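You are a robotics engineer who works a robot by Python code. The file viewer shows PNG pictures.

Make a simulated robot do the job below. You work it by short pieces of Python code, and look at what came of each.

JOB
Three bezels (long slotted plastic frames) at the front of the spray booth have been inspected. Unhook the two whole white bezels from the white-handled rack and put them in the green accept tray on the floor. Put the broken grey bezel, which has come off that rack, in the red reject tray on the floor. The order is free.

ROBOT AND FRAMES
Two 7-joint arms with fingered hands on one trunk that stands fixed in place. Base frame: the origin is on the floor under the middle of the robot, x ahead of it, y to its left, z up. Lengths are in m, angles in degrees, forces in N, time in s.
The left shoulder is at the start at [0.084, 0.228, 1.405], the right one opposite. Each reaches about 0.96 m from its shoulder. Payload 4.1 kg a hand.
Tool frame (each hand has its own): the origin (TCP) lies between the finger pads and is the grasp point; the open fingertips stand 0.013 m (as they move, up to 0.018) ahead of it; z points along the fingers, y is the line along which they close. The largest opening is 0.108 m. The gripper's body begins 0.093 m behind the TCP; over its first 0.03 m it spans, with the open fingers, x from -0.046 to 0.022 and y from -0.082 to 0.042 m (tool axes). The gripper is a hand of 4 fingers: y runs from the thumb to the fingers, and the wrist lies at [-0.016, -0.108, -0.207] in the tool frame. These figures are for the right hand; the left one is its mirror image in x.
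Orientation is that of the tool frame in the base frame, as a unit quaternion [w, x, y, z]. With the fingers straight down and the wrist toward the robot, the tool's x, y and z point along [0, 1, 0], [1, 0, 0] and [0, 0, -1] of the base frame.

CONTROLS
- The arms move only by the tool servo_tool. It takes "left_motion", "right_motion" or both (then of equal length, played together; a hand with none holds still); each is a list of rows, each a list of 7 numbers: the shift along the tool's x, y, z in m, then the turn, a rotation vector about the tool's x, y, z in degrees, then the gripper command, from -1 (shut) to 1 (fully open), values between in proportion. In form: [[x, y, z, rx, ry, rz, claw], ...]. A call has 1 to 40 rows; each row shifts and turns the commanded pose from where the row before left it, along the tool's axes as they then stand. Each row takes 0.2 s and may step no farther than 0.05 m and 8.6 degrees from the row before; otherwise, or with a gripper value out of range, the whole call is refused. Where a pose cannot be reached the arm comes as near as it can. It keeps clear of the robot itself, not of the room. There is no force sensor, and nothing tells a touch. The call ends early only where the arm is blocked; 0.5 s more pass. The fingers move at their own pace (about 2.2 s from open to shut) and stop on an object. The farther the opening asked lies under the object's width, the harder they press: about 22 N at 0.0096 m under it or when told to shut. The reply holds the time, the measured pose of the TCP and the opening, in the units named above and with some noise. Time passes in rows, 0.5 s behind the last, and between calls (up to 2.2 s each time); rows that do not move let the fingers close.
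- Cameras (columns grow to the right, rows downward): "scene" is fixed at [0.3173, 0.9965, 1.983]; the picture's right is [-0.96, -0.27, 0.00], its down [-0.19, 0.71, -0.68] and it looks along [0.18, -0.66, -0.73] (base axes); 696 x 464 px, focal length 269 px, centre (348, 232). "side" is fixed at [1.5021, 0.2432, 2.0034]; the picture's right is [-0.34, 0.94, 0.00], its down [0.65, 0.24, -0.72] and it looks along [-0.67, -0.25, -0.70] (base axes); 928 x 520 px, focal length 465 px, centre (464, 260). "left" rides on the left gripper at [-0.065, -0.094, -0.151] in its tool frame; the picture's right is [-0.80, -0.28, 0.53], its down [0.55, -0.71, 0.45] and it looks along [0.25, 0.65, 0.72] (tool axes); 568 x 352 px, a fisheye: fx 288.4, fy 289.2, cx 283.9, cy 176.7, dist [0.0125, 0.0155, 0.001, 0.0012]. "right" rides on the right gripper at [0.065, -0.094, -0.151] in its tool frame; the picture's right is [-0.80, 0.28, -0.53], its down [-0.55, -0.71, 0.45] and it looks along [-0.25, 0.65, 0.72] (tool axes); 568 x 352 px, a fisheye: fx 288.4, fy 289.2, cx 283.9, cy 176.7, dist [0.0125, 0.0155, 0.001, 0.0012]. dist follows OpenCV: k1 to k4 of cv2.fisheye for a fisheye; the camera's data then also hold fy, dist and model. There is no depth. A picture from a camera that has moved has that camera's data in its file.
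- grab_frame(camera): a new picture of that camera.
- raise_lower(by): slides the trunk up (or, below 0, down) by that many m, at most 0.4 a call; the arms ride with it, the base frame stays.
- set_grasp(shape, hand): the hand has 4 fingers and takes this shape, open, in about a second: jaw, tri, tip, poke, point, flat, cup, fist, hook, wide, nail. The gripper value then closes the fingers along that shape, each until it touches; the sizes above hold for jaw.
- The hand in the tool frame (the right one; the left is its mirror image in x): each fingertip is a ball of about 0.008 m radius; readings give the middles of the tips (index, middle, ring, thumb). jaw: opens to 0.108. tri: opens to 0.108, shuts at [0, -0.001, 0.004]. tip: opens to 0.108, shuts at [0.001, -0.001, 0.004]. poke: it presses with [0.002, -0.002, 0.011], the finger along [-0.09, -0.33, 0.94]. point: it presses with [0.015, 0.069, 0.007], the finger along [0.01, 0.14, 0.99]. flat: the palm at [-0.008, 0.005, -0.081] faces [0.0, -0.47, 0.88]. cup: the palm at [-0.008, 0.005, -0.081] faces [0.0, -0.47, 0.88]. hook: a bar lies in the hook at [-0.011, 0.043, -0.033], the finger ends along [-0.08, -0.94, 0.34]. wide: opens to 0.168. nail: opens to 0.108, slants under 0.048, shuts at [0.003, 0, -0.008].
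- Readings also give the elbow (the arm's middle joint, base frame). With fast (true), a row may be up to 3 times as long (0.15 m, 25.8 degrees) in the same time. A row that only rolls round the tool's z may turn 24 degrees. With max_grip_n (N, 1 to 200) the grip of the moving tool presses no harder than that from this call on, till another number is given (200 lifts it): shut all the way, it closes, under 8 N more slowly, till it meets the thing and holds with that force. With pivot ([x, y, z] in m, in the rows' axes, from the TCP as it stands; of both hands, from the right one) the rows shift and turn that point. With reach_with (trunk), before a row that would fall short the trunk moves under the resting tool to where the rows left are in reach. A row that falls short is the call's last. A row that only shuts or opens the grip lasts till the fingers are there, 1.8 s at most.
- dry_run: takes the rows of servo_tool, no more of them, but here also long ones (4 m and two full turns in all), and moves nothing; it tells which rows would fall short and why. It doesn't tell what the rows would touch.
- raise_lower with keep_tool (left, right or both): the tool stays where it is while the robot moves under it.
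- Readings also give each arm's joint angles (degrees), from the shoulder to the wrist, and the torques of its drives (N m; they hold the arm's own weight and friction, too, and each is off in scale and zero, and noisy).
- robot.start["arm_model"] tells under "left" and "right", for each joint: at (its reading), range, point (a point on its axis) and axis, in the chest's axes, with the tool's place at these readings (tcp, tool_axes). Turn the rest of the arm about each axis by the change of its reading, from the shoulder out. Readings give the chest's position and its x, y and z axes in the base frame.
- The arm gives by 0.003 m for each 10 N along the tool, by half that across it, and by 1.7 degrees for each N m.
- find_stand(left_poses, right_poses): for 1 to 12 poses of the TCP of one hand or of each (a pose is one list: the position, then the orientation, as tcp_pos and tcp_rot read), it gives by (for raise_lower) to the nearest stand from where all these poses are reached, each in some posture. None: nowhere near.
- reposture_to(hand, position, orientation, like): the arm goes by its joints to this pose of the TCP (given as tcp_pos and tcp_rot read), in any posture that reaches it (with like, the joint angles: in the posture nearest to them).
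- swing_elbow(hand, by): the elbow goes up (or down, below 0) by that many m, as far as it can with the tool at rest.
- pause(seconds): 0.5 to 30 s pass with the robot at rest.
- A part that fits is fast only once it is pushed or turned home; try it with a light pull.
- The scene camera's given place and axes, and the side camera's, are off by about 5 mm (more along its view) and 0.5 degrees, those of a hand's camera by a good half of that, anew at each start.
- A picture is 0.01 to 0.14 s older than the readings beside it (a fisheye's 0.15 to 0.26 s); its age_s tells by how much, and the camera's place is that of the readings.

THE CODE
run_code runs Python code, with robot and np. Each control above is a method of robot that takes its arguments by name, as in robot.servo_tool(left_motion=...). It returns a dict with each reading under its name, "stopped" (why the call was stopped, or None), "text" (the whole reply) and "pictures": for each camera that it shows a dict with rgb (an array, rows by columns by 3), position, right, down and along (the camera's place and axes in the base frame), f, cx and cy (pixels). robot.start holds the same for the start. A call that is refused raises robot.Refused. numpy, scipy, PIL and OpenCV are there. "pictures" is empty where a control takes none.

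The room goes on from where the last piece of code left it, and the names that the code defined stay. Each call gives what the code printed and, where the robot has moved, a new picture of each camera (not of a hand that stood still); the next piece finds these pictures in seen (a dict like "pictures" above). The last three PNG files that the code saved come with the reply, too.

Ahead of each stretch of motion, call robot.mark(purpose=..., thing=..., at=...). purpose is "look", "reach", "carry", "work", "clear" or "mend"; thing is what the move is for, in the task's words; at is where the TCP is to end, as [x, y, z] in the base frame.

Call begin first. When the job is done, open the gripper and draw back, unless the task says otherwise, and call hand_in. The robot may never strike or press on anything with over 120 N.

Request:
begin()

```text
The code runs in /workdir/runs/start0.
time_s: 0.0
left_tcp_pos: [0.5112, 0.0725, 1.5293]
left_tcp_rot: [-0.001, 0.707, 0.708, -0.001]
left_gripper_width: 0.1077
left_shape: jaw
left_fingertips: [[-0.0087, 0.061, 0.004], [0.0106, 0.0608, 0.0036], [0.0283, 0.0625, -0.0006], [0.0078, -0.0617, 0.0022]]
left_joint angles: [139.5, 63.2, -88.2, 118.7, 105.5, -81.8, 83.8]
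left_joint torques: [12.08, 1.21, 5.33, -7.65, -1.72, 0.19, 0.01]
left_elbow: [0.2707, 0.4039, 1.6909]
right_tcp_pos: [0.4086, -0.2668, 1.5148]
right_tcp_rot: [-0.001, 0.708, 0.706, 0.0]
right_gripper_width: 0.1077
right_shape: jaw
right_fingertips: [[0.0093, 0.0614, 0.0037], [-0.0103, 0.0623, 0.004], [-0.0282, 0.0621, -0.0004], [-0.0071, -0.0613, 0.0019]]
right_joint angles: [120.9, 93.5, -66.1, 114.2, -74.0, 97.1, -129.0]
right_joint torques: [10.63, -3.93, 6.53, -4.81, -0.09, -0.37, -0.02]
right_elbow: [0.1839, -0.5554, 1.5756]
trunk travel left (down, up): [-0.875, 0.065]
chest position: [0.0044, -0.0009, 1.3683]
chest axes: [[1.0, 0.0, -0.0029], [0.0, 1.0, 0.0009], [0.0029, -0.0009, 1.0]]
at 0 s; pictures: scene, right, left, side
```

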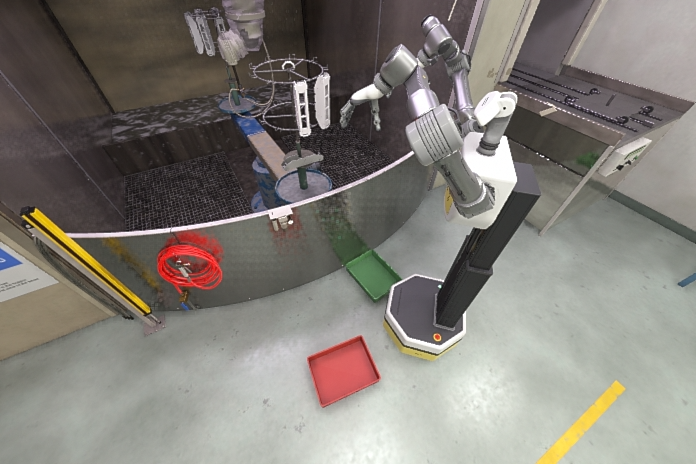

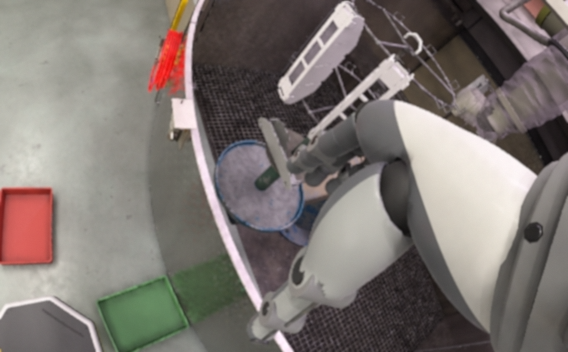

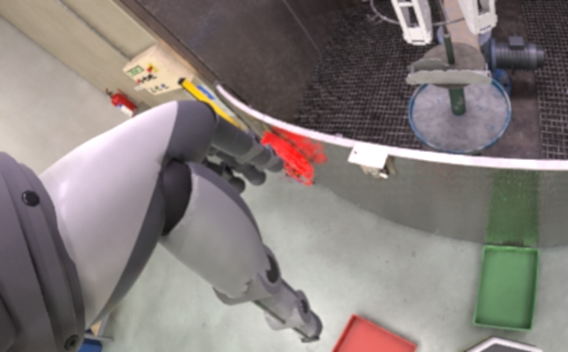

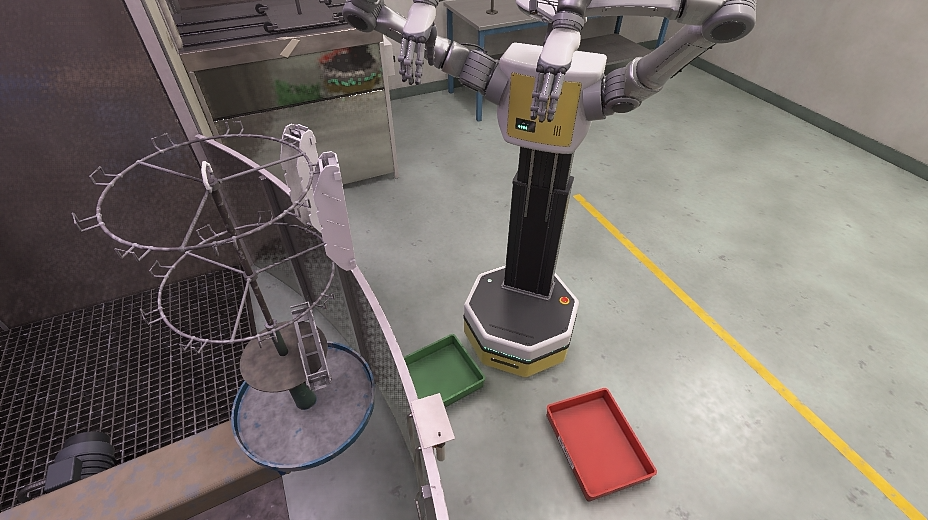

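```python
from PIL import Image
import cv2, json
S=robot.start
print(S.keys())
for k,v in S['pictures'].items():
    print(k,{a:(b if a!='rgb' else b.shape) for a,b in v.items()})
print(S['arm_model'])
def crop(p,x0,y0,x1,y1,s,fn,grid=True):
    im=p['rgb'][y0:y1,x0:x1]
    im=cv2.resize(np.ascontiguousarray(im),None,fx=s,fy=s,interpolation=cv2.INTER_CUBIC)
    if grid:
        st=10 if s>=6 else 20
        for x in range((x0//st+1)*st,x1,st):
            X=int((x-x0+0.5)*s); cv2.line(im,(X,0),(X,8),(255,255,0),1); cv2.putText(im,str(x),(X-12,20),cv2.FONT_HERSHEY_SIMPLEX,0.35,(255,255,0),1)
        for y in range((y0//st+1)*st,y1,st):
            Y=int((y-y0+0.5)*s); cv2.line(im,(0,Y),(8,Y),(255,255,0),1); cv2.putText(im,str(y),(10,Y+4),cv2.FONT_HERSHEY_SIMPLEX,0.35,(255,255,0),1)
    Image.fromarray(im).save(fn)
P=S['pictures']
crop(P['side'],230,100,400,290,6,'a.png')
crop(P['side'],220,280,400,440,6,'b.png')
crop(P['scene'],235,45,365,215,7,'c.png')
```

```text
dict_keys(['stopped', 'text', 'time_s', 'left_tcp_pos', 'left_tcp_rot', 'left_gripper_width', 'left_shape', 'left_fingertips', 'left_joint angles', 'left_joint torques', 'left_elbow', 'right_tcp_pos', 'right_tcp_rot', 'right_gripper_width', 'right_shape', 'right_fingertips', 'right_joint angles', 'right_joint torques', 'right_elbow', 'trunk travel left (down, up)', 'chest position', 'chest axes', 'pictures', 'arm_model'])
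scene {'position': array([0.3173, 0.9965, 1.983 ]), 'right': array([-0.9642, -0.2653,  0.    ]), 'down': array([-0.1944,  0.7064, -0.6806]), 'along': array([ 0.1806, -0.6562, -0.7327]), 'f': 269.2, 'cx': 348.0, 'cy': 232.0, 'age_s': 0.021, 'rgb': (464, 696, 3)}
right {'position': array([ 0.3159, -0.2011,  1.6653]), 'right': array([ 0.2817, -0.8004,  0.5291]), 'down': array([-0.7072, -0.5459, -0.4493]), 'along': array([ 0.6485, -0.2477, -0.7198]), 'f': 288.4, 'cx': 283.9, 'cy': 176.7, 'fy': 289.2, 'dist': array([0.0125, 0.0155, 0.001 , 0.0012]), 'model': 'fisheye', 'age_s': 0.243, 'rgb': (352, 568, 3)}
left {'position': array([0.4178, 0.0061, 1.6796]), 'right': array([-0.2838, -0.7973, -0.5328]), 'down': array([-0.7059,  0.5498, -0.4467]), 'along': array([ 0.6491,  0.2493, -0.7187]), 'f': 288.4, 'cx': 283.9, 'cy': 176.7, 'fy': 289.2, 'dist': array([0.0125, 0.0155, 0.001 , 0.0012]), 'model': 'fisheye', 'age_s': 0.224, 'rgb': (352, 568, 3)}
side {'position': array([1.5021, 0.2432, 2.0034]), 'right': array([-0.3439,  0.939 ,  0.    ]), 'down': array([ 0.6544,  0.2397, -0.7172]), 'along': array([-0.6734, -0.2466, -0.6969]), 'f': 464.6, 'cx': 464.0, 'cy': 260.0, 'age_s': 0.027, 'rgb': (520, 928, 3)}
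{'left': {'at': [139.51, 63.17, -88.17, 118.73, 105.46, -81.79, 83.82], 'range': [[-66.0, 170.0], [-23.0, 147.0], [-147.0, 147.0], [2.0, 144.0], [-164.0, 164.0], [-115.0, 115.0], [-172.0, 172.0]], 'point': [[0.0661, 0.1669, 0.0003], [0.0801, 0.2292, 0.0369], [0.1317, 0.2903, 0.1194], [0.266, 0.4065, 0.3226], [0.3032, 0.3046, 0.3425], [0.3932, 0.0908, 0.3709], [0.4265, 0.0908, 0.3272]], 'axis': [[0.0008, -0.9556, -0.2947], [-0.7623, -0.1913, 0.6183], [-0.4492, -0.5315, -0.7182], [0.7768, 0.1648, -0.6078], [-0.1712, 0.9841, 0.0481], [-0.7911, -0.1083, -0.602], [-0.6056, 0.0008, 0.7958]], 'slides': [False, False, False, False, False, False, False], 'tcp': [0.5024, 0.0744, 0.1645], 'tool_axes': [[0.0, 1.0, -0.001], [1.0, 0.0, 0.0047], [0.0047, -0.001, -1.0]]}, 'right': {'at': [120.89, 93.54, -66.13, 114.19, -73.95, 97.14, -128.98], 'range': [[-66.0, 170.0], [-23.0, 147.0], [-147.0, 147.0], [2.0, 144.0], [-164.0, 164.0], [-115.0, 115.0], [-172.0, 172.0]], 'point': [[0.0661, -0.1644, 0.0006], [0.0846, -0.2283, 0.0322], [0.1078, -0.3307, 0.0786], [0.1792, -0.5559, 0.2092], [0.2367, -0.4944, 0.2804], [0.2911, -0.2803, 0.3569], [0.3244, -0.2803, 0.3131]], 'axis': [[-0.0009, -0.9551, 0.2964], [0.5157, -0.2544, -0.8182], [0.2013, -0.8922, 0.4043], [-0.8086, 0.0816, 0.5827], [0.4218, 0.7708, 0.4774], [-0.6177, 0.6298, -0.471], [0.6061, -0.0003, -0.7954]], 'slides': [False, False, False, False, False, False, False], 'tcp': [0.4005, -0.2641, 0.1505], 'tool_axes': [[0.001, 1.0, 0.0003], [1.0, -0.001, 0.0054], [0.0054, 0.0003, -1.0]]}}
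at 0 s; pictures: a.png, b.png, c.png
```

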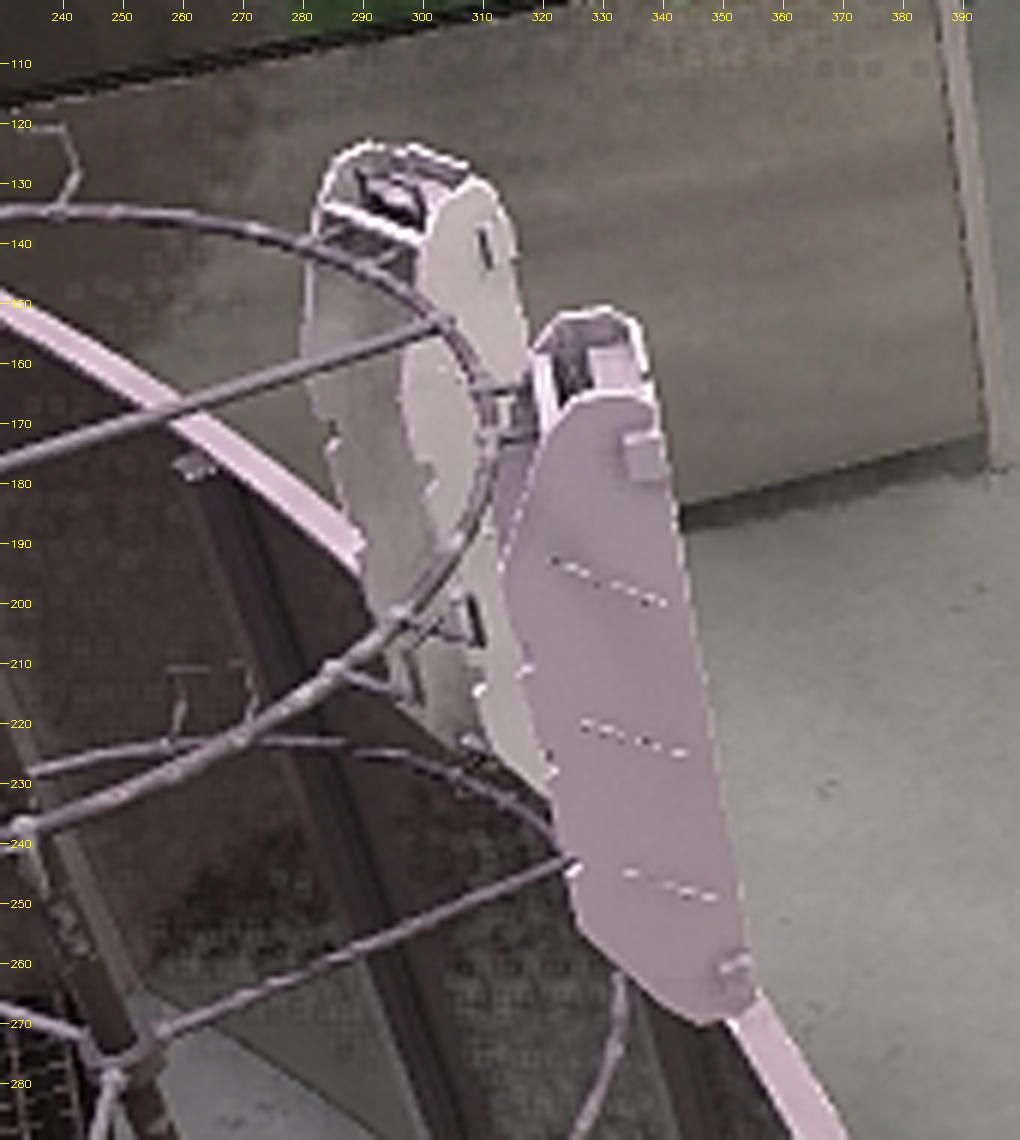

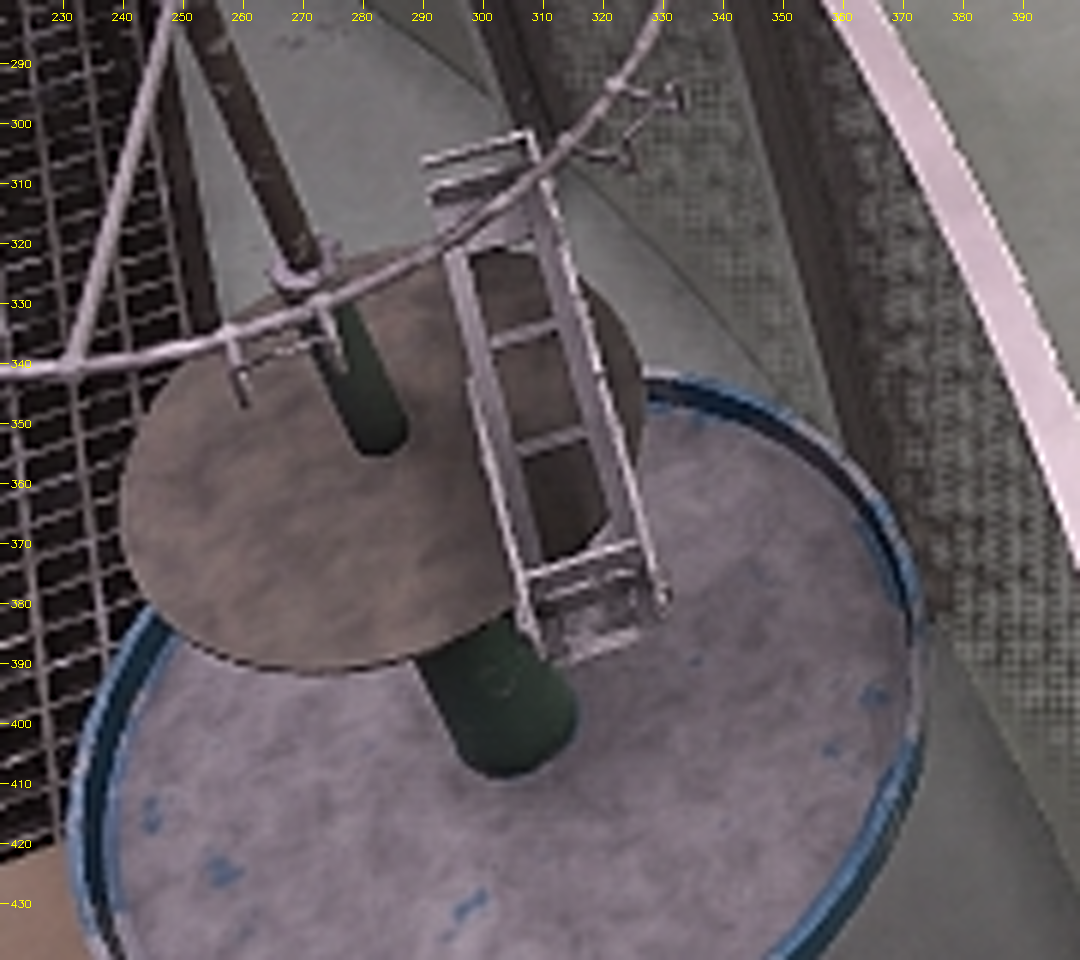

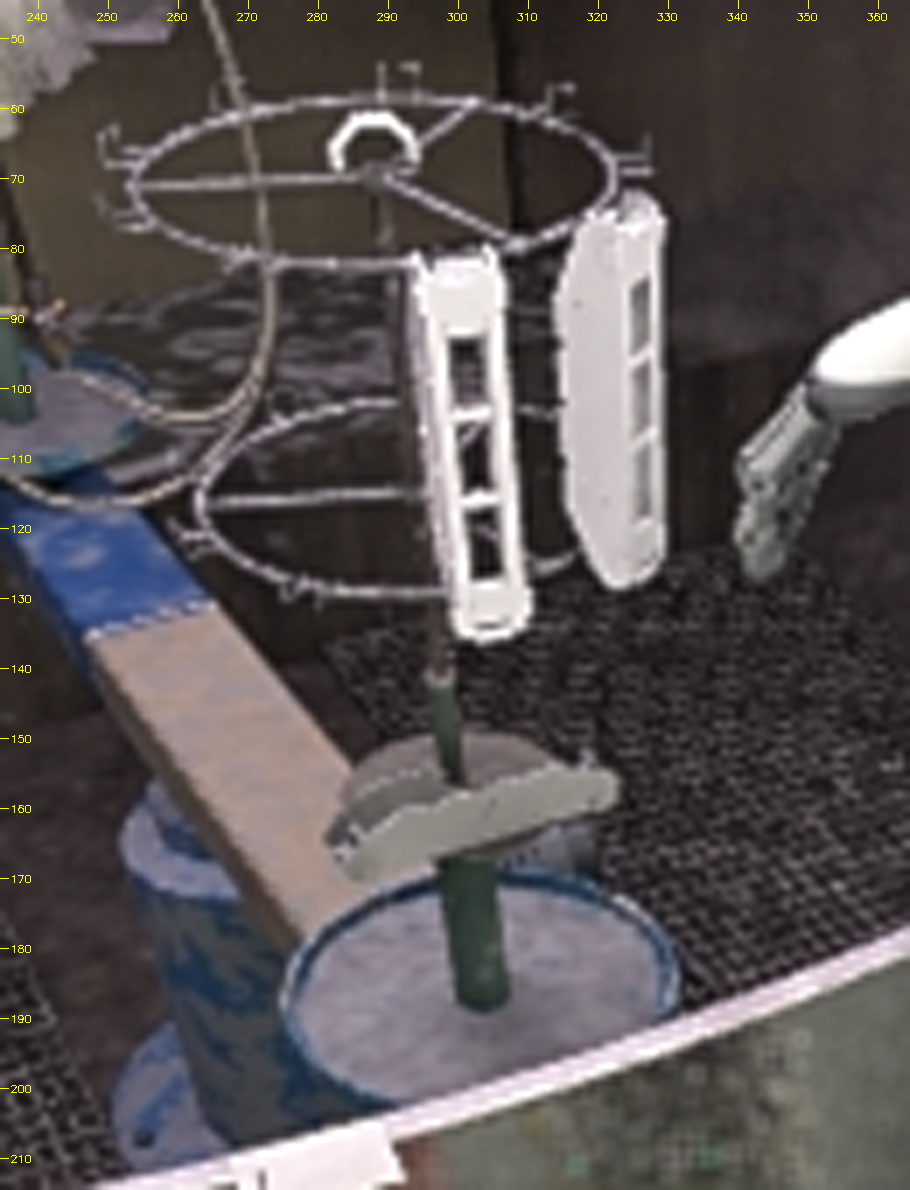

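```python
crop(P['right'],240,0,460,200,5,'a.png')
crop(P['left'],370,0,540,130,6,'b.png')
crop(P['side'],60,105,350,360,4,'c.png')
```

```text
at 0 s; pictures: a.png, b.png, c.png
```

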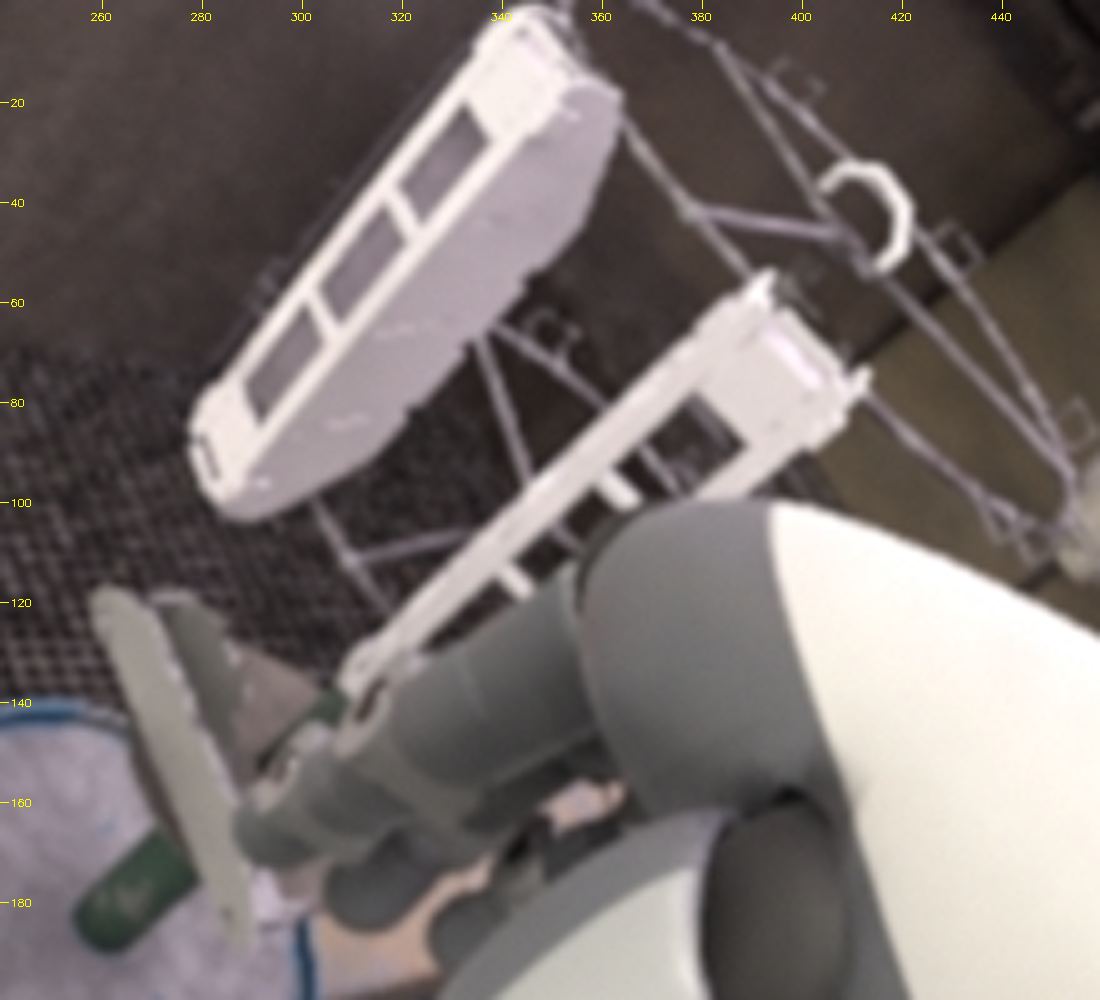

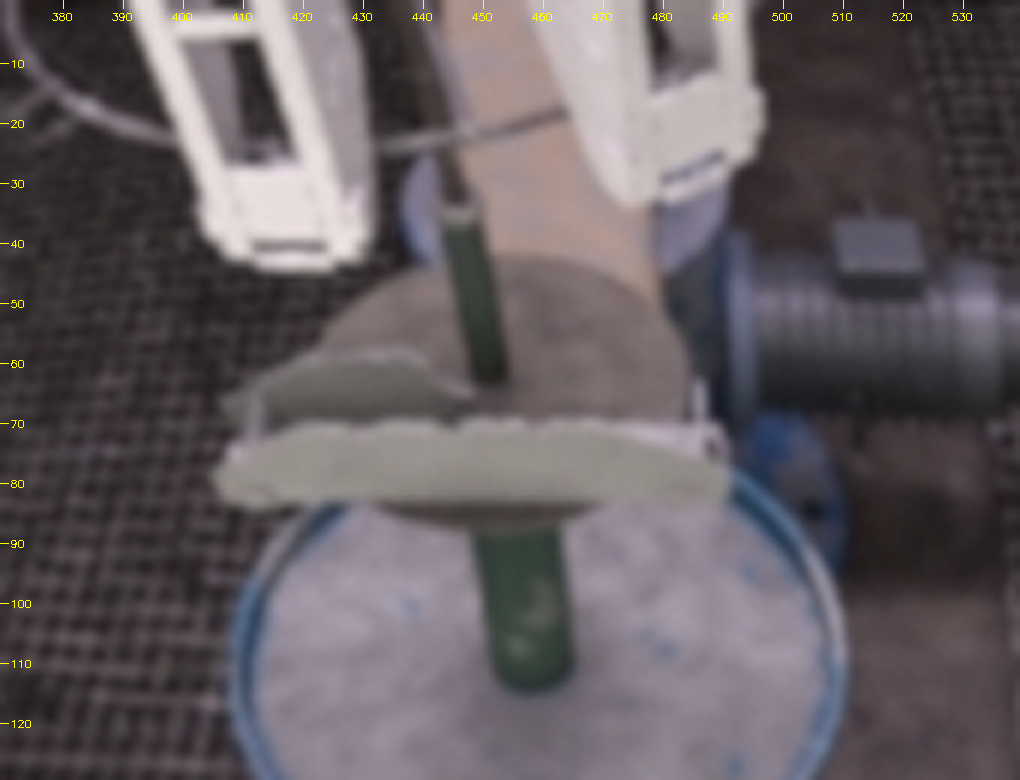

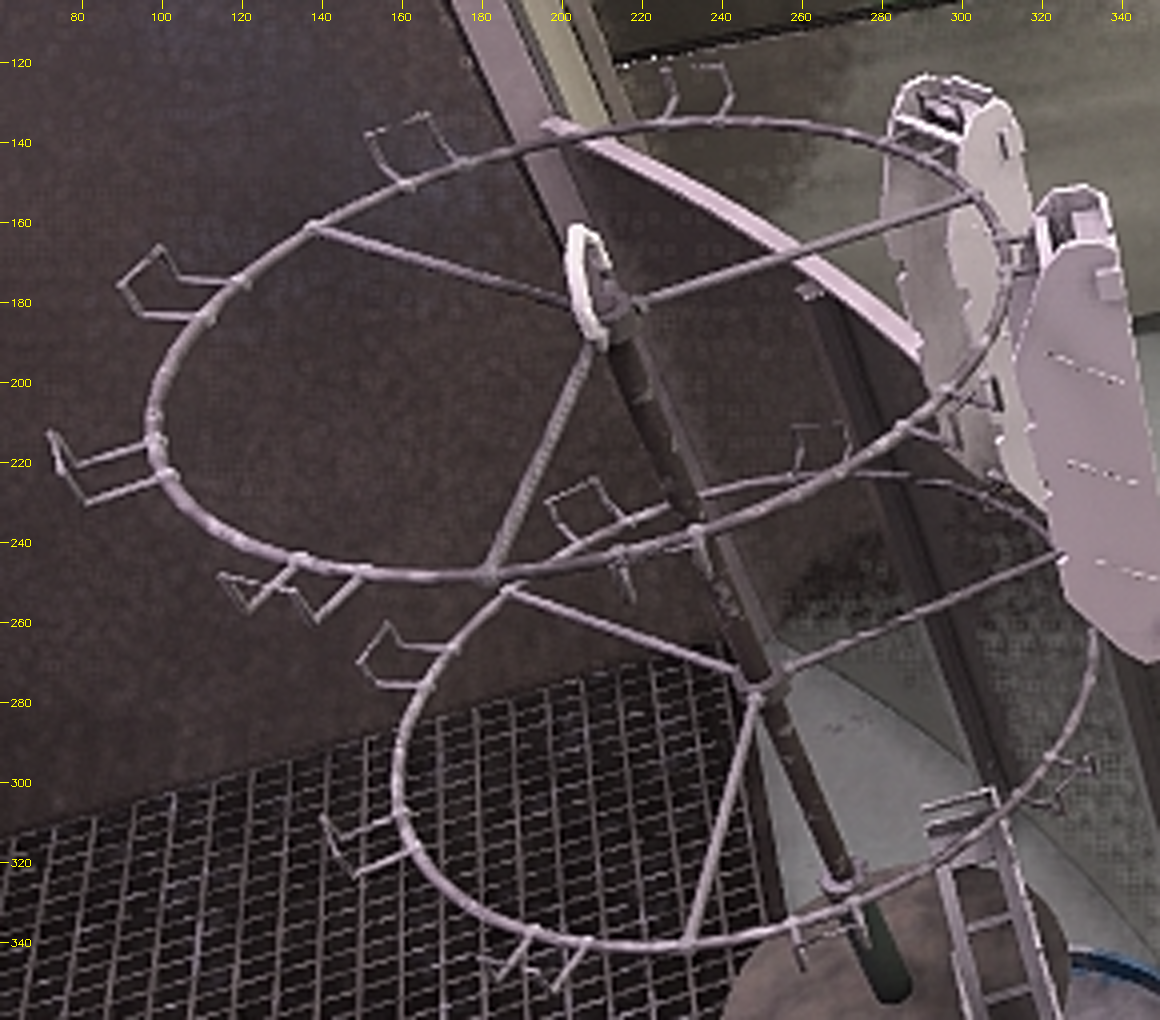

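```python
from scipy.spatial.transform import Rotation as Rot
from scipy.optimize import least_squares
np.set_printoptions(precision=4,suppress=True,linewidth=160)
def camR(p): return np.array([p['right'],p['down'],p['along']],float)
def ray(p,u,v):
    if p.get('model')=='fisheye':
        x=(u-p['cx'])/p['f']; y=(v-p['cy'])/p['fy']; rd=np.hypot(x,y); th=rd; k=p['dist']
        for _ in range(20): th=rd/(1+k[0]*th**2+k[1]*th**4+k[2]*th**6+k[3]*th**8)
        d=np.array([np.sin(th)*x/max(rd,1e-9),np.sin(th)*y/max(rd,1e-9),np.cos(th)])
    else:
        d=np.array([(u-p['cx'])/p['f'],(v-p['cy'])/p['f'],1.]); d/=np.linalg.norm(d)
    return np.array(p['position'],float),camR(p).T@d
def proj(p,X):
    X=np.asarray(X,float); c=(X-p['position'])@camR(p).T
    if p.get('model')=='fisheye':
        r=np.hypot(c[...,0],c[...,1]); th=np.arctan2(r,c[...,2]); k=p['dist']
        rd=th*(1+k[0]*th**2+k[1]*th**4+k[2]*th**6+k[3]*th**8)
        return np.stack([p['cx']+p['f']*rd*c[...,0]/np.maximum(r,1e-9),p['cy']+p['fy']*rd*c[...,1]/np.maximum(r,1e-9)],-1)
    return np.stack([p['cx']+p['f']*c[...,0]/c[...,2],p['cy']+p['f']*c[...,1]/c[...,2]],-1)
def tri(*obs,name=''):
    A=np.zeros((3,3));b=np.zeros(3)
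    for p,u,v in obs:
        o,d=ray(p,u,v); M=np.eye(3)-np.outer(d,d); A+=M;b+=M@o
    X=np.linalg.solve(A,b)
    print(name,X,[np.round(proj(p,X)-[u,v],1).tolist() for p,u,v in obs]); return X
def onz(p,u,v,z):
    o,d=ray(p,u,v); return o+d*(z-o[2])/d[2]
sc,sd,R0,L0=P['scene'],P['side'],P['right'],P['left']
tri((sc,288,70),(sd,212,182.5),(R0,410,48),name='hub top')
tri((sc,288,61.5),(sd,205,163),(R0,418,35.5),name='handle top')
tri((sc,308,79.5),(sd,302.5,153.5),(R0,377.5,42),name='spoke end')
tri((sc,254,71),(sd,182,248),name='spoke end2')
tri((sc,302,59),(sd,138.5,161.5),name='spoke end3')
tri((sc,263.5,116),(sd,232,340.5),name='low spoke end')
tri((sc,297.5,142),(sd,270,326),(L0,446,35),name='collar')
tri((sc,303.5,187),(sd,304,400),(L0,458,110),(R0,261,184),name='column base')
# bezel A (left), windows
tri((sc,301.5,93),(R0,335.5,24.5),name='A win top')
tri((sc,302.3,103.5),(R0,320,42),name='A bar1')
tri((sc,303.2,116),(R0,304.5,62),(L0,406,4.5),name='A bar2')
tri((sc,304.2,127),(R0,290.5,80.5),(L0,413,27.3),name='A win bot')
tri((sc,304.8,133.8),(R0,280.5,91),(L0,418,40.3),name='A slot')
tri((sc,326,85),(R0,384,83.5),name='B win top')
tri((sc,326,95.5),(R0,363.5,98),name='B bar1')
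tri((sc,326,107),(R0,343,116.5),name='B bar2')
tri((sc,326.3,118.5),(L0,483,13.5),name='B win bot')
for n,pts in dict(red=[(605,389),(656,473),(588,499),(547,407)],green=[(451,335),(485,378)]).items():
    for u,v in pts: print(n,onz(sd,u,v,0.06))
for n,pts in dict(red=[(361,336),(380,378),(323,406),(307,357)],green=[(371,249),(401,279),(375,301),(345,265)]).items():
    for u,v in pts: print(n,onz(sc,u,v,0.06))
crop(sd,390,320,680,510,4,'a.png')
crop(sc,295,235,415,415,6,'b.png')
crop(L0,320,230,568,352,4,'c.png')
```

```text
hub top [ 1.0168 -0.4177  1.5308] [[1.9, 1.3], [-5.3, -0.3], [-1.4, -3.6]]
handle top [ 1.0127 -0.4122  1.5696] [[0.9, 1.6], [-2.8, -0.3], [0.6, -2.4]]
spoke end [ 0.8744 -0.3234  1.5257] [[1.3, 1.6], [-2.6, 0.6], [1.0, -4.1]]
spoke end2 [ 1.1695 -0.3247  1.5415] [[-0.4, 1.1], [-1.8, -3.2]]
spoke end3 [ 1.0131 -0.5744  1.5425] [[-0.3, 1.0], [-1.4, -2.6]]
low spoke end [ 1.1746 -0.325   1.317 ] [[-0.4, 0.7], [-1.1, -2.0]]
collar [ 1.025  -0.4202  1.1274] [[1.5, 1.1], [-0.6, 0.6], [-2.4, -2.7]]
column base [ 1.0251 -0.4246  0.7734] [[2.3, 1.0], [-0.2, 1.8], [-0.3, -2.8], [-0.3, -2.0]]
A win top [ 0.8873 -0.2473  1.4909] [[0.3, 1.3], [2.3, -1.6]]
A bar1 [ 0.8889 -0.2473  1.4409] [[0.5, 1.6], [2.8, -2.0]]
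A bar2 [ 0.8909 -0.2504  1.3754] [[1.0, 2.0], [1.5, -0.4], [-2.2, -3.3]]
A win bot [ 0.8934 -0.2521  1.3156] [[1.1, 2.1], [1.4, -1.3], [-1.2, -3.2]]
A slot [ 0.8925 -0.2513  1.2782] [[1.4, 2.1], [2.5, -1.5], [-1.8, -2.3]]
B win top [ 0.8091 -0.3784  1.4906] [[0.2, 1.3], [2.6, -1.6]]
B bar1 [ 0.8095 -0.3734  1.441 ] [[0.4, 1.5], [3.0, -2.0]]
B bar2 [ 0.8121 -0.3748  1.3802] [[0.7, 1.8], [3.7, -2.8]]
B win bot [ 0.8148 -0.3807  1.316 ] [[0.9, 1.7], [-1.9, -4.7]]
red [0.2093 0.4708 0.06  ]
red [0.5254 0.7194 0.06  ]
red [0.7207 0.4754 0.06  ]
red [0.3918 0.2369 0.06  ]
green [ 0.1674 -0.3168  0.06  ]
green [ 0.3464 -0.0736  0.06  ]
red [0.4311 0.2314 0.06  ]
red [0.2485 0.4648 0.06  ]
red [0.5543 0.7096 0.06  ]
red [0.7522 0.4688 0.06  ]
green [ 0.5304 -0.5759  0.06  ]
green [ 0.2198 -0.3248  0.06  ]
green [ 0.3895 -0.0671  0.06  ]
green [ 0.712  -0.3387  0.06  ]
at 0 s; pictures: a.png, b.png, c.png
```

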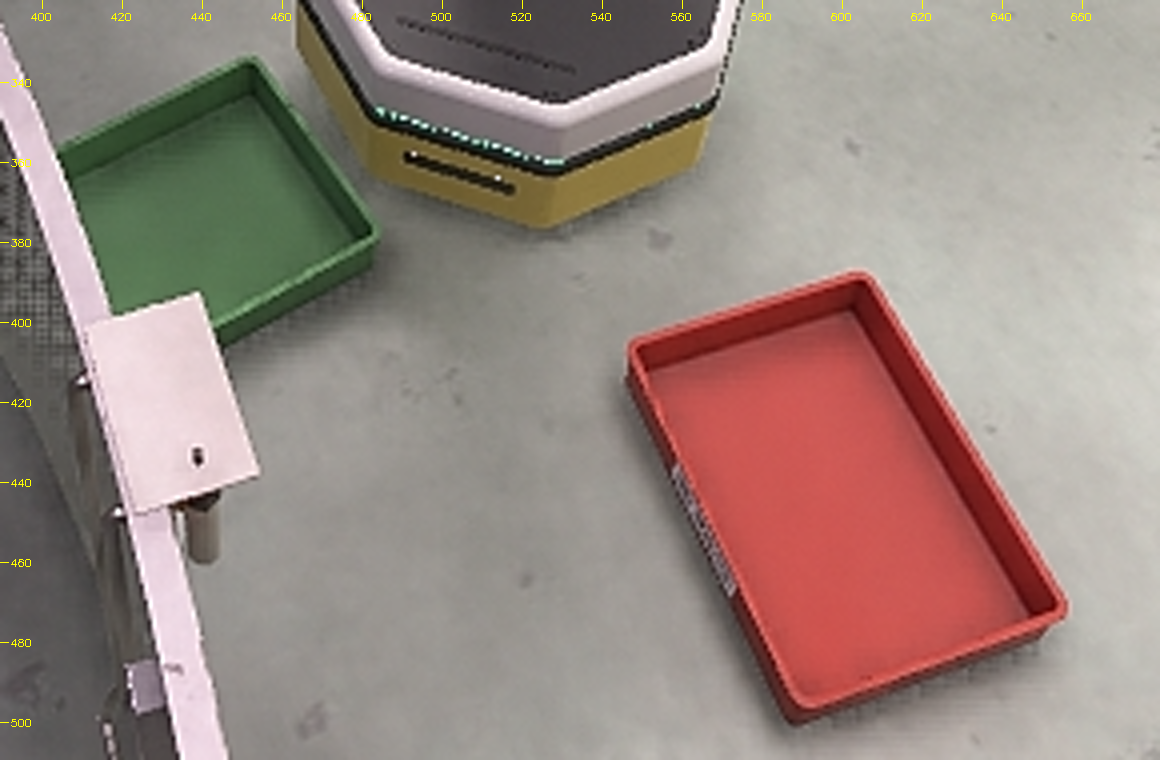

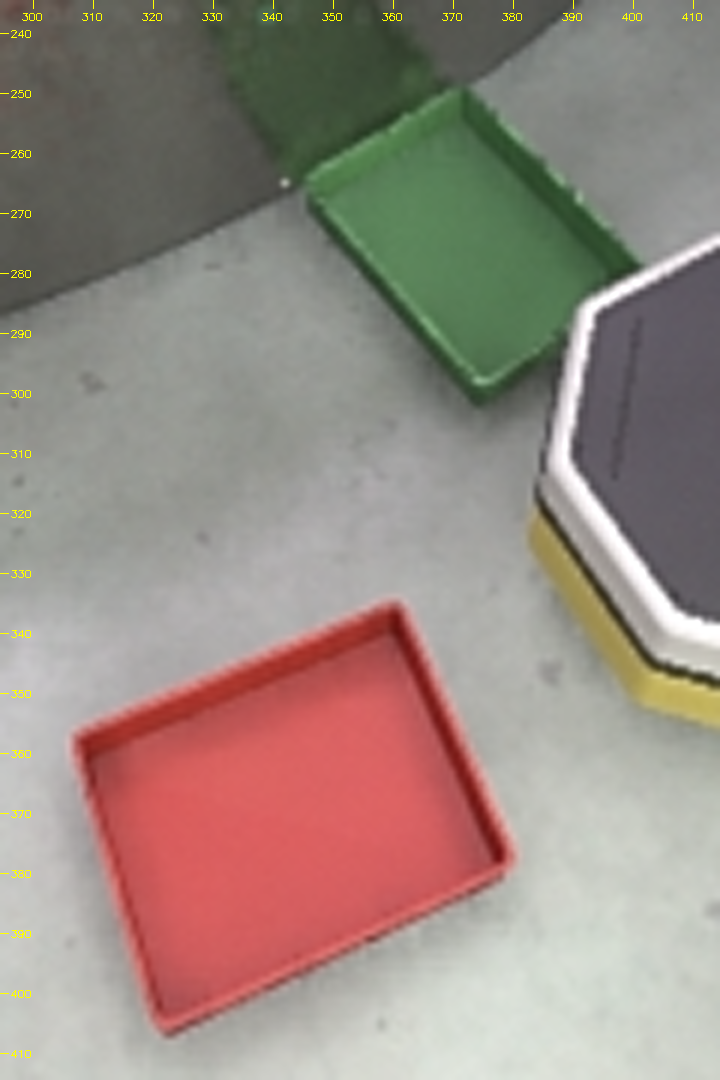

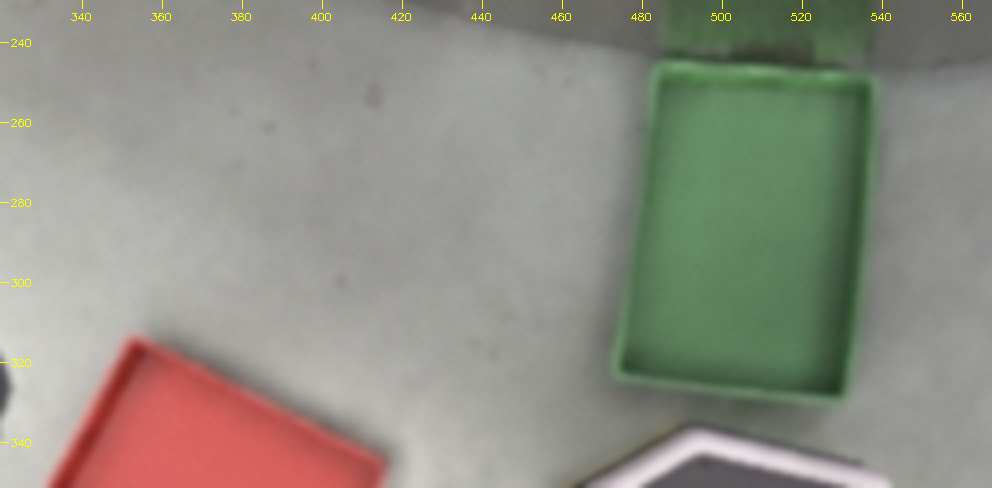

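```python
def hand_pose(r,h):
    q=r[h+'_tcp_rot']; return np.array(r[h+'_tcp_pos'],float),Rot.from_quat([q[1],q[2],q[3],q[0]]).as_matrix()
def mark(p,pts,col=(255,0,0)):
    q=dict(p); q['marks']=[(proj(p,X),col) for X in pts]; return q
def crop(p,x0,y0,x1,y1,s,fn,pts=None,lines=None,grid=True,gain=1.0):
    im=p['rgb'][y0:y1,x0:x1]
    im=cv2.resize(np.ascontiguousarray(im),None,fx=s,fy=s,interpolation=cv2.INTER_CUBIC)
    if gain!=1.0: im=(255*(im/255.)**gain).astype(np.uint8)
    f=lambda X:tuple(int(round(a)) for a in np.clip((proj(p,X)-[x0,y0]+0.5)*s,-1e4,1e4))
    if grid:
        st=10 if s>=6 else 20
        for x in range((x0//st+1)*st,x1,st):
            X=int((x-x0+0.5)*s); cv2.line(im,(X,0),(X,8),(255,255,0),1); cv2.putText(im,str(x),(X-12,20),cv2.FONT_HERSHEY_SIMPLEX,0.35,(255,255,0),1)
        for y in range((y0//st+1)*st,y1,st):
            Y=int((y-y0+0.5)*s); cv2.line(im,(0,Y),(8,Y),(255,255,0),1); cv2.putText(im,str(y),(10,Y+4),cv2.FONT_HERSHEY_SIMPLEX,0.35,(255,255,0),1)
    for X in (pts if pts is not None else []): cv2.circle(im,f(X),3,(255,0,0),1)
    for L in (lines or []):
        L=np.array(L)
        for a,b in zip(L[:-1],L[1:]):
            for t in range(6): cv2.line(im,f(a+(b-a)*t/6),f(a+(b-a)*(t+1)/6),(0,255,255),1)
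    if fn: Image.fromarray(im).save(fn)
    return im
tips=[]
for h in ('left','right'):
    p,R=hand_pose(S,h); tips+= [p+R@np.array(t) for t in S[h+'_fingertips']]
print(np.array(tips))
crop(sd,385,20,585,135,6,'a.png',pts=tips)
crop(sc,330,70,400,140,12,'b.png',pts=tips)
crop(R0,0,80,220,352,4,'c.png')
```

```text
[[ 0.5722  0.0639  1.5251]
 [ 0.572   0.0832  1.5255]
 [ 0.5737  0.1009  1.5297]
 [ 0.4495  0.0802  1.5273]
 [ 0.47   -0.2577  1.511 ]
 [ 0.4709 -0.2773  1.5107]
 [ 0.4706 -0.2952  1.5151]
 [ 0.3473 -0.2737  1.513 ]]
at 0 s; pictures: a.png, b.png, c.png
```

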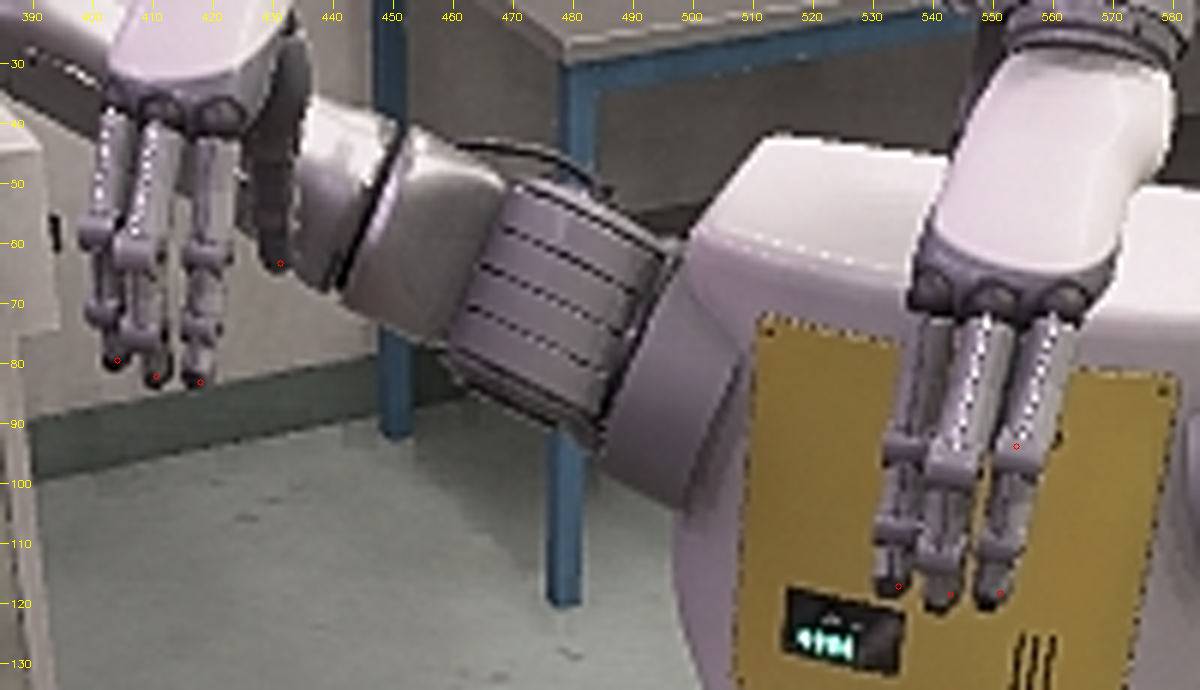

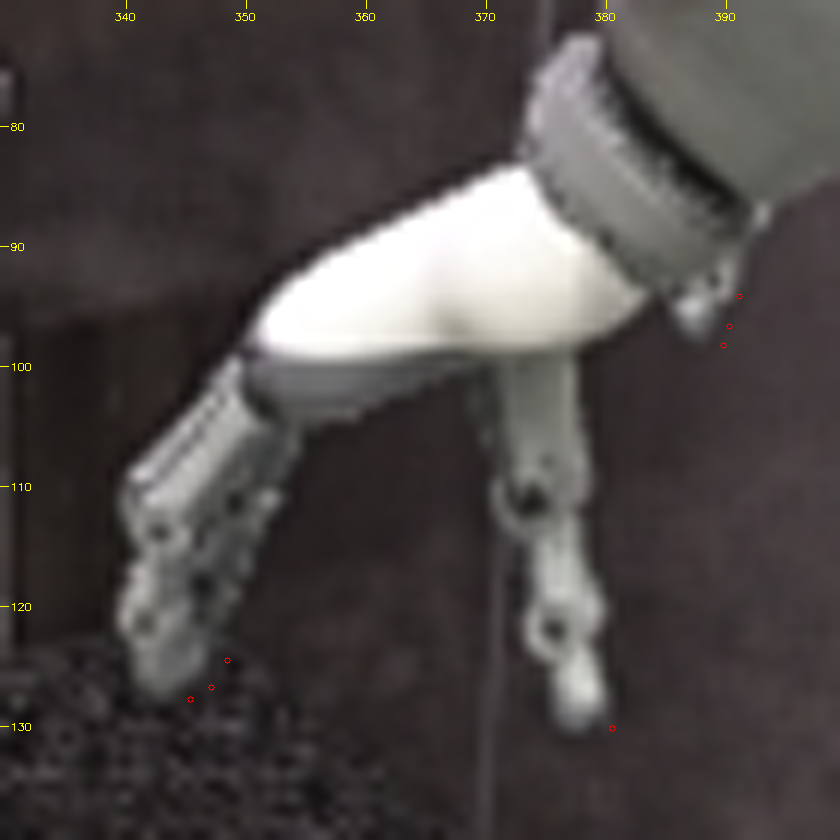

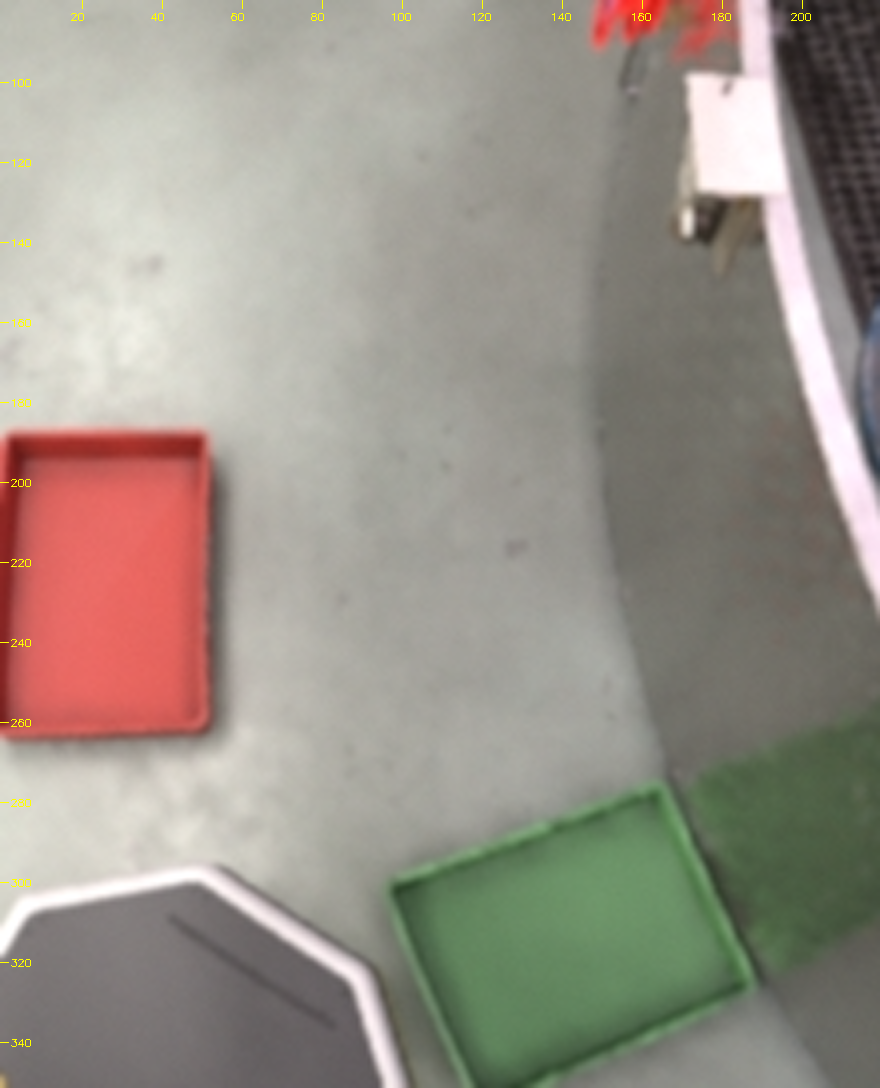

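```python
crop(sc,255,190,345,240,10,'a.png')
crop(L0,335,130,420,190,10,'b.png')
obs={ # name: {cam:(u,v)}
'hub':dict(sc=(288,70),sd=(211,183),R=(410,48)),
'handle':dict(sc=(288,61.5),sd=(204.5,163),R=(418,35.5)),
'sp1':dict(sc=(308,79.5),sd=(302.5,153.5),R=(377.5,42)),
'sp2':dict(sc=(254,71),sd=(182,248)),
'sp3':dict(sc=(302,59),sd=(138.5,161.5)),
'lsp2':dict(sc=(263.5,116),sd=(232,340.5)),
'lsp1':dict(R=(310,111.5),sd=(325,243.5)),
'collar':dict(sc=(297.5,141.5),sd=(270,325),L=(446,34.5)),
'Aw0':dict(sc=(301.5,93),R=(335.5,24.5)),
'Ab1':dict(sc=(302.3,103.5),R=(320,42)),
'Ab2':dict(sc=(303.2,116),R=(304.5,62),L=(406,4.5)),
'Aw3':dict(sc=(304.2,127),R=(290.5,80.5),L=(413,27.3)),
'Asl':dict(sc=(304.8,133.8),R=(280.5,91),L=(418,40.3)),
'Bw0':dict(sc=(326,85),R=(384,83.5)),
'Bb1':dict(sc=(326,95.5),R=(363.5,98)),
'Bw3':dict(sc=(326.3,118.5),L=(483,13.5)),
'r1':dict(sd=(605.5,387.5),sc=(380.2,378)),
'r2':dict(sd=(656,472.5),sc=(322,406),R=(1.5,187.5)),
'r3':dict(sd=(589,498),sc=(307,357),R=(51,188),L=(353.5,314)),
'r4':dict(sd=(546.5,406),sc=(361,334.7),R=(51.5,262.5),L=(416.5,345.5)),
'g1':dict(sd=(452.5,334),L=(531.5,329.5)),
'g2':dict(sd=(484.5,378),sc=(374.7,299.5),R=(97,300.5),L=(473.5,323.5)),
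'g3':dict(sc=(345.5,264.5),R=(165.5,275),L=(483.5,245)),
'g4':dict(sc=(371.5,248.7),R=(188.3,325.5),L=(538.5,248.5)),
'spot':dict(sd=(554.5,379),R=(128.5,216)),
}
del obs['spot']
known=[('sd',tips[0],(533.2,116.3)),('sd',tips[1],(540.8,118.6)),('sd',tips[2],(549.3,118.3)),
('sd',tips[4],(417.7,81.7)),('sd',tips[5],(410.7,81.7)),('sd',tips[6],(403.8,79)),('sd',tips[7],(430.7,62.3)),
('sc',tips[3],(377.6,128.3)),('sc',tips[2],(342.8,125.6))]
cams0=dict(sc=sc,sd=sd,R=R0,L=L0)
def adj(p,x):
    q=dict(p); Rm=camR(p); Rn=Rot.from_rotvec(x[:3]).as_matrix()@Rm
    q['right'],q['down'],q['along']=Rn; q['position']=np.array(p['position'])+Rm.T@x[3:6]; return q
import io,contextlib
def tq(*o):
    with contextlib.redirect_stdout(io.StringIO()): return tri(*o)
names=list(obs); X0=np.array([tq(*[(cams0[c],*uv) for c,uv in obs[n].items()]) for n in names])
cn=list(cams0)
def res(x):
    C={c:adj(cams0[c],x[6*i:6*i+6]) for i,c in enumerate(cn)}; X=x[24:].reshape(-1,3); r=[]
    for n,Xi in zip(names,X):
        for c,uv in obs[n].items(): r+=list((proj(C[c],Xi)-uv)/0.7)
    for c,Xi,uv in known: r+=list((proj(C[c],Xi)-uv)/0.7)
    for i,c in enumerate(cn):
        k=1 if i<2 else 0.6
        r+=list(x[6*i:6*i+3]/np.radians(0.4*k))+list(x[6*i+3:6*i+6]/(np.array([.004,.004,.008])*k))
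    zs=[X[names.index(n)][2] for n in names if n[0] in 'rg']; r+=list((np.array(zs)-np.mean(zs))/0.002)
    return np.array(r)
o=least_squares(res,np.r_[np.zeros(24),X0.ravel()],loss='soft_l1')
for i,c in enumerate(cn): print(c,np.degrees(o.x[6*i:6*i+3]),o.x[6*i+3:6*i+6])
CX={c:o.x[6*i:6*i+6] for i,c in enumerate(cn)}
C={c:adj(cams0[c],CX[c]) for c in cn}
XX=dict(zip(names,o.x[24:].reshape(-1,3)))
for n in names: print(n,XX[n],[np.round(proj(C[c],XX[n])-uv,1).tolist() for c,uv in obs[n].items()])
```

```text
sc [ 0.4453 -0.5733  0.2129] [ 0.0012  0.0009 -0.005 ]
sd [ 0.2875  0.02   -0.0076] [ 0.0018 -0.002  -0.008 ]
R [-0.0588  0.209  -0.112 ] [-0.0002 -0.0002 -0.0011]
L [-0.0383 -0.0358  0.0633] [-0.0008 -0.0004 -0.0004]
hub [ 1.0111 -0.4203  1.5241] [[0.8, -0.3], [-0.3, -0.2], [-1.8, -0.0]]
handle [ 1.0094 -0.4148  1.5652] [[-0.6, -0.6], [0.4, 0.3], [0.7, 0.2]]
sp1 [ 0.8669 -0.325   1.5206] [[0.5, 0.1], [0.1, 0.4], [0.4, -0.2]]
sp2 [ 1.1654 -0.3383  1.5256] [[-0.2, 0.5], [-0.1, -0.1]]
sp3 [ 1.0064 -0.5919  1.5284] [[-0.0, 0.1], [-0.0, -0.0]]
lsp2 [ 1.1711 -0.3394  1.2937] [[-0.4, 0.8], [-0.1, -0.2]]
lsp1 [ 0.8723 -0.3284  1.2866] [[-0.4, -0.0], [-0.3, -0.2]]
collar [ 1.0223 -0.4257  1.1197] [[-0.2, -0.1], [0.1, 0.1], [0.2, -0.1]]
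Aw0 [ 0.875  -0.2432  1.4888] [[-0.1, -0.3], [-0.1, 0.1]]
Ab1 [ 0.8765 -0.2429  1.4384] [[0.0, 0.1], [0.0, -0.0]]
Ab2 [ 0.8792 -0.2456  1.3767] [[0.2, -0.1], [-0.3, 0.5], [-0.3, -0.4]]
Aw3 [ 0.8842 -0.2478  1.3159] [[-0.2, 0.1], [-0.2, -0.1], [0.2, -0.1]]
Asl [ 0.8816 -0.2471  1.2797] [[0.4, 0.0], [1.0, -0.2], [-0.2, 0.8]]
Bw0 [ 0.7952 -0.3711  1.4893] [[-0.0, -0.2], [-0.1, 0.0]]
Bb1 [ 0.7958 -0.3661  1.4395] [[0.0, 0.1], [0.0, -0.0]]
Bw3 [ 0.8021 -0.3715  1.3169] [[0.1, 0.1], [-0.0, -0.1]]
r1 [0.2177 0.4774 0.065 ] [[0.0, 0.4], [0.5, -0.1]]
r2 [0.5376 0.7244 0.065 ] [[-0.0, 0.1], [-0.6, -0.1], [-0.5, 0.6]]
r3 [0.7242 0.4841 0.0642] [[0.2, -1.1], [-0.2, 0.2], [0.6, -0.2], [-0.2, -0.4]]
r4 [0.4037 0.2374 0.0647] [[-0.5, 0.1], [0.2, 0.0], [-0.4, -1.6], [0.5, 0.3]]
g1 [ 0.1749 -0.3049  0.0648] [[0.0, -0.0], [-0.0, -0.0]]
g2 [ 0.3644 -0.0687  0.0648] [[0.0, 0.4], [0.3, -0.7], [-0.8, 0.3], [-0.0, -0.3]]
g3 [ 0.68   -0.322   0.0649] [[-0.5, 0.2], [0.1, -0.2], [0.4, 0.3]]
g4 [ 0.4902 -0.5562  0.0649] [[0.4, 0.3], [0.7, 0.0], [-0.4, 0.2]]
at 0 s; pictures: a.png, b.png
```

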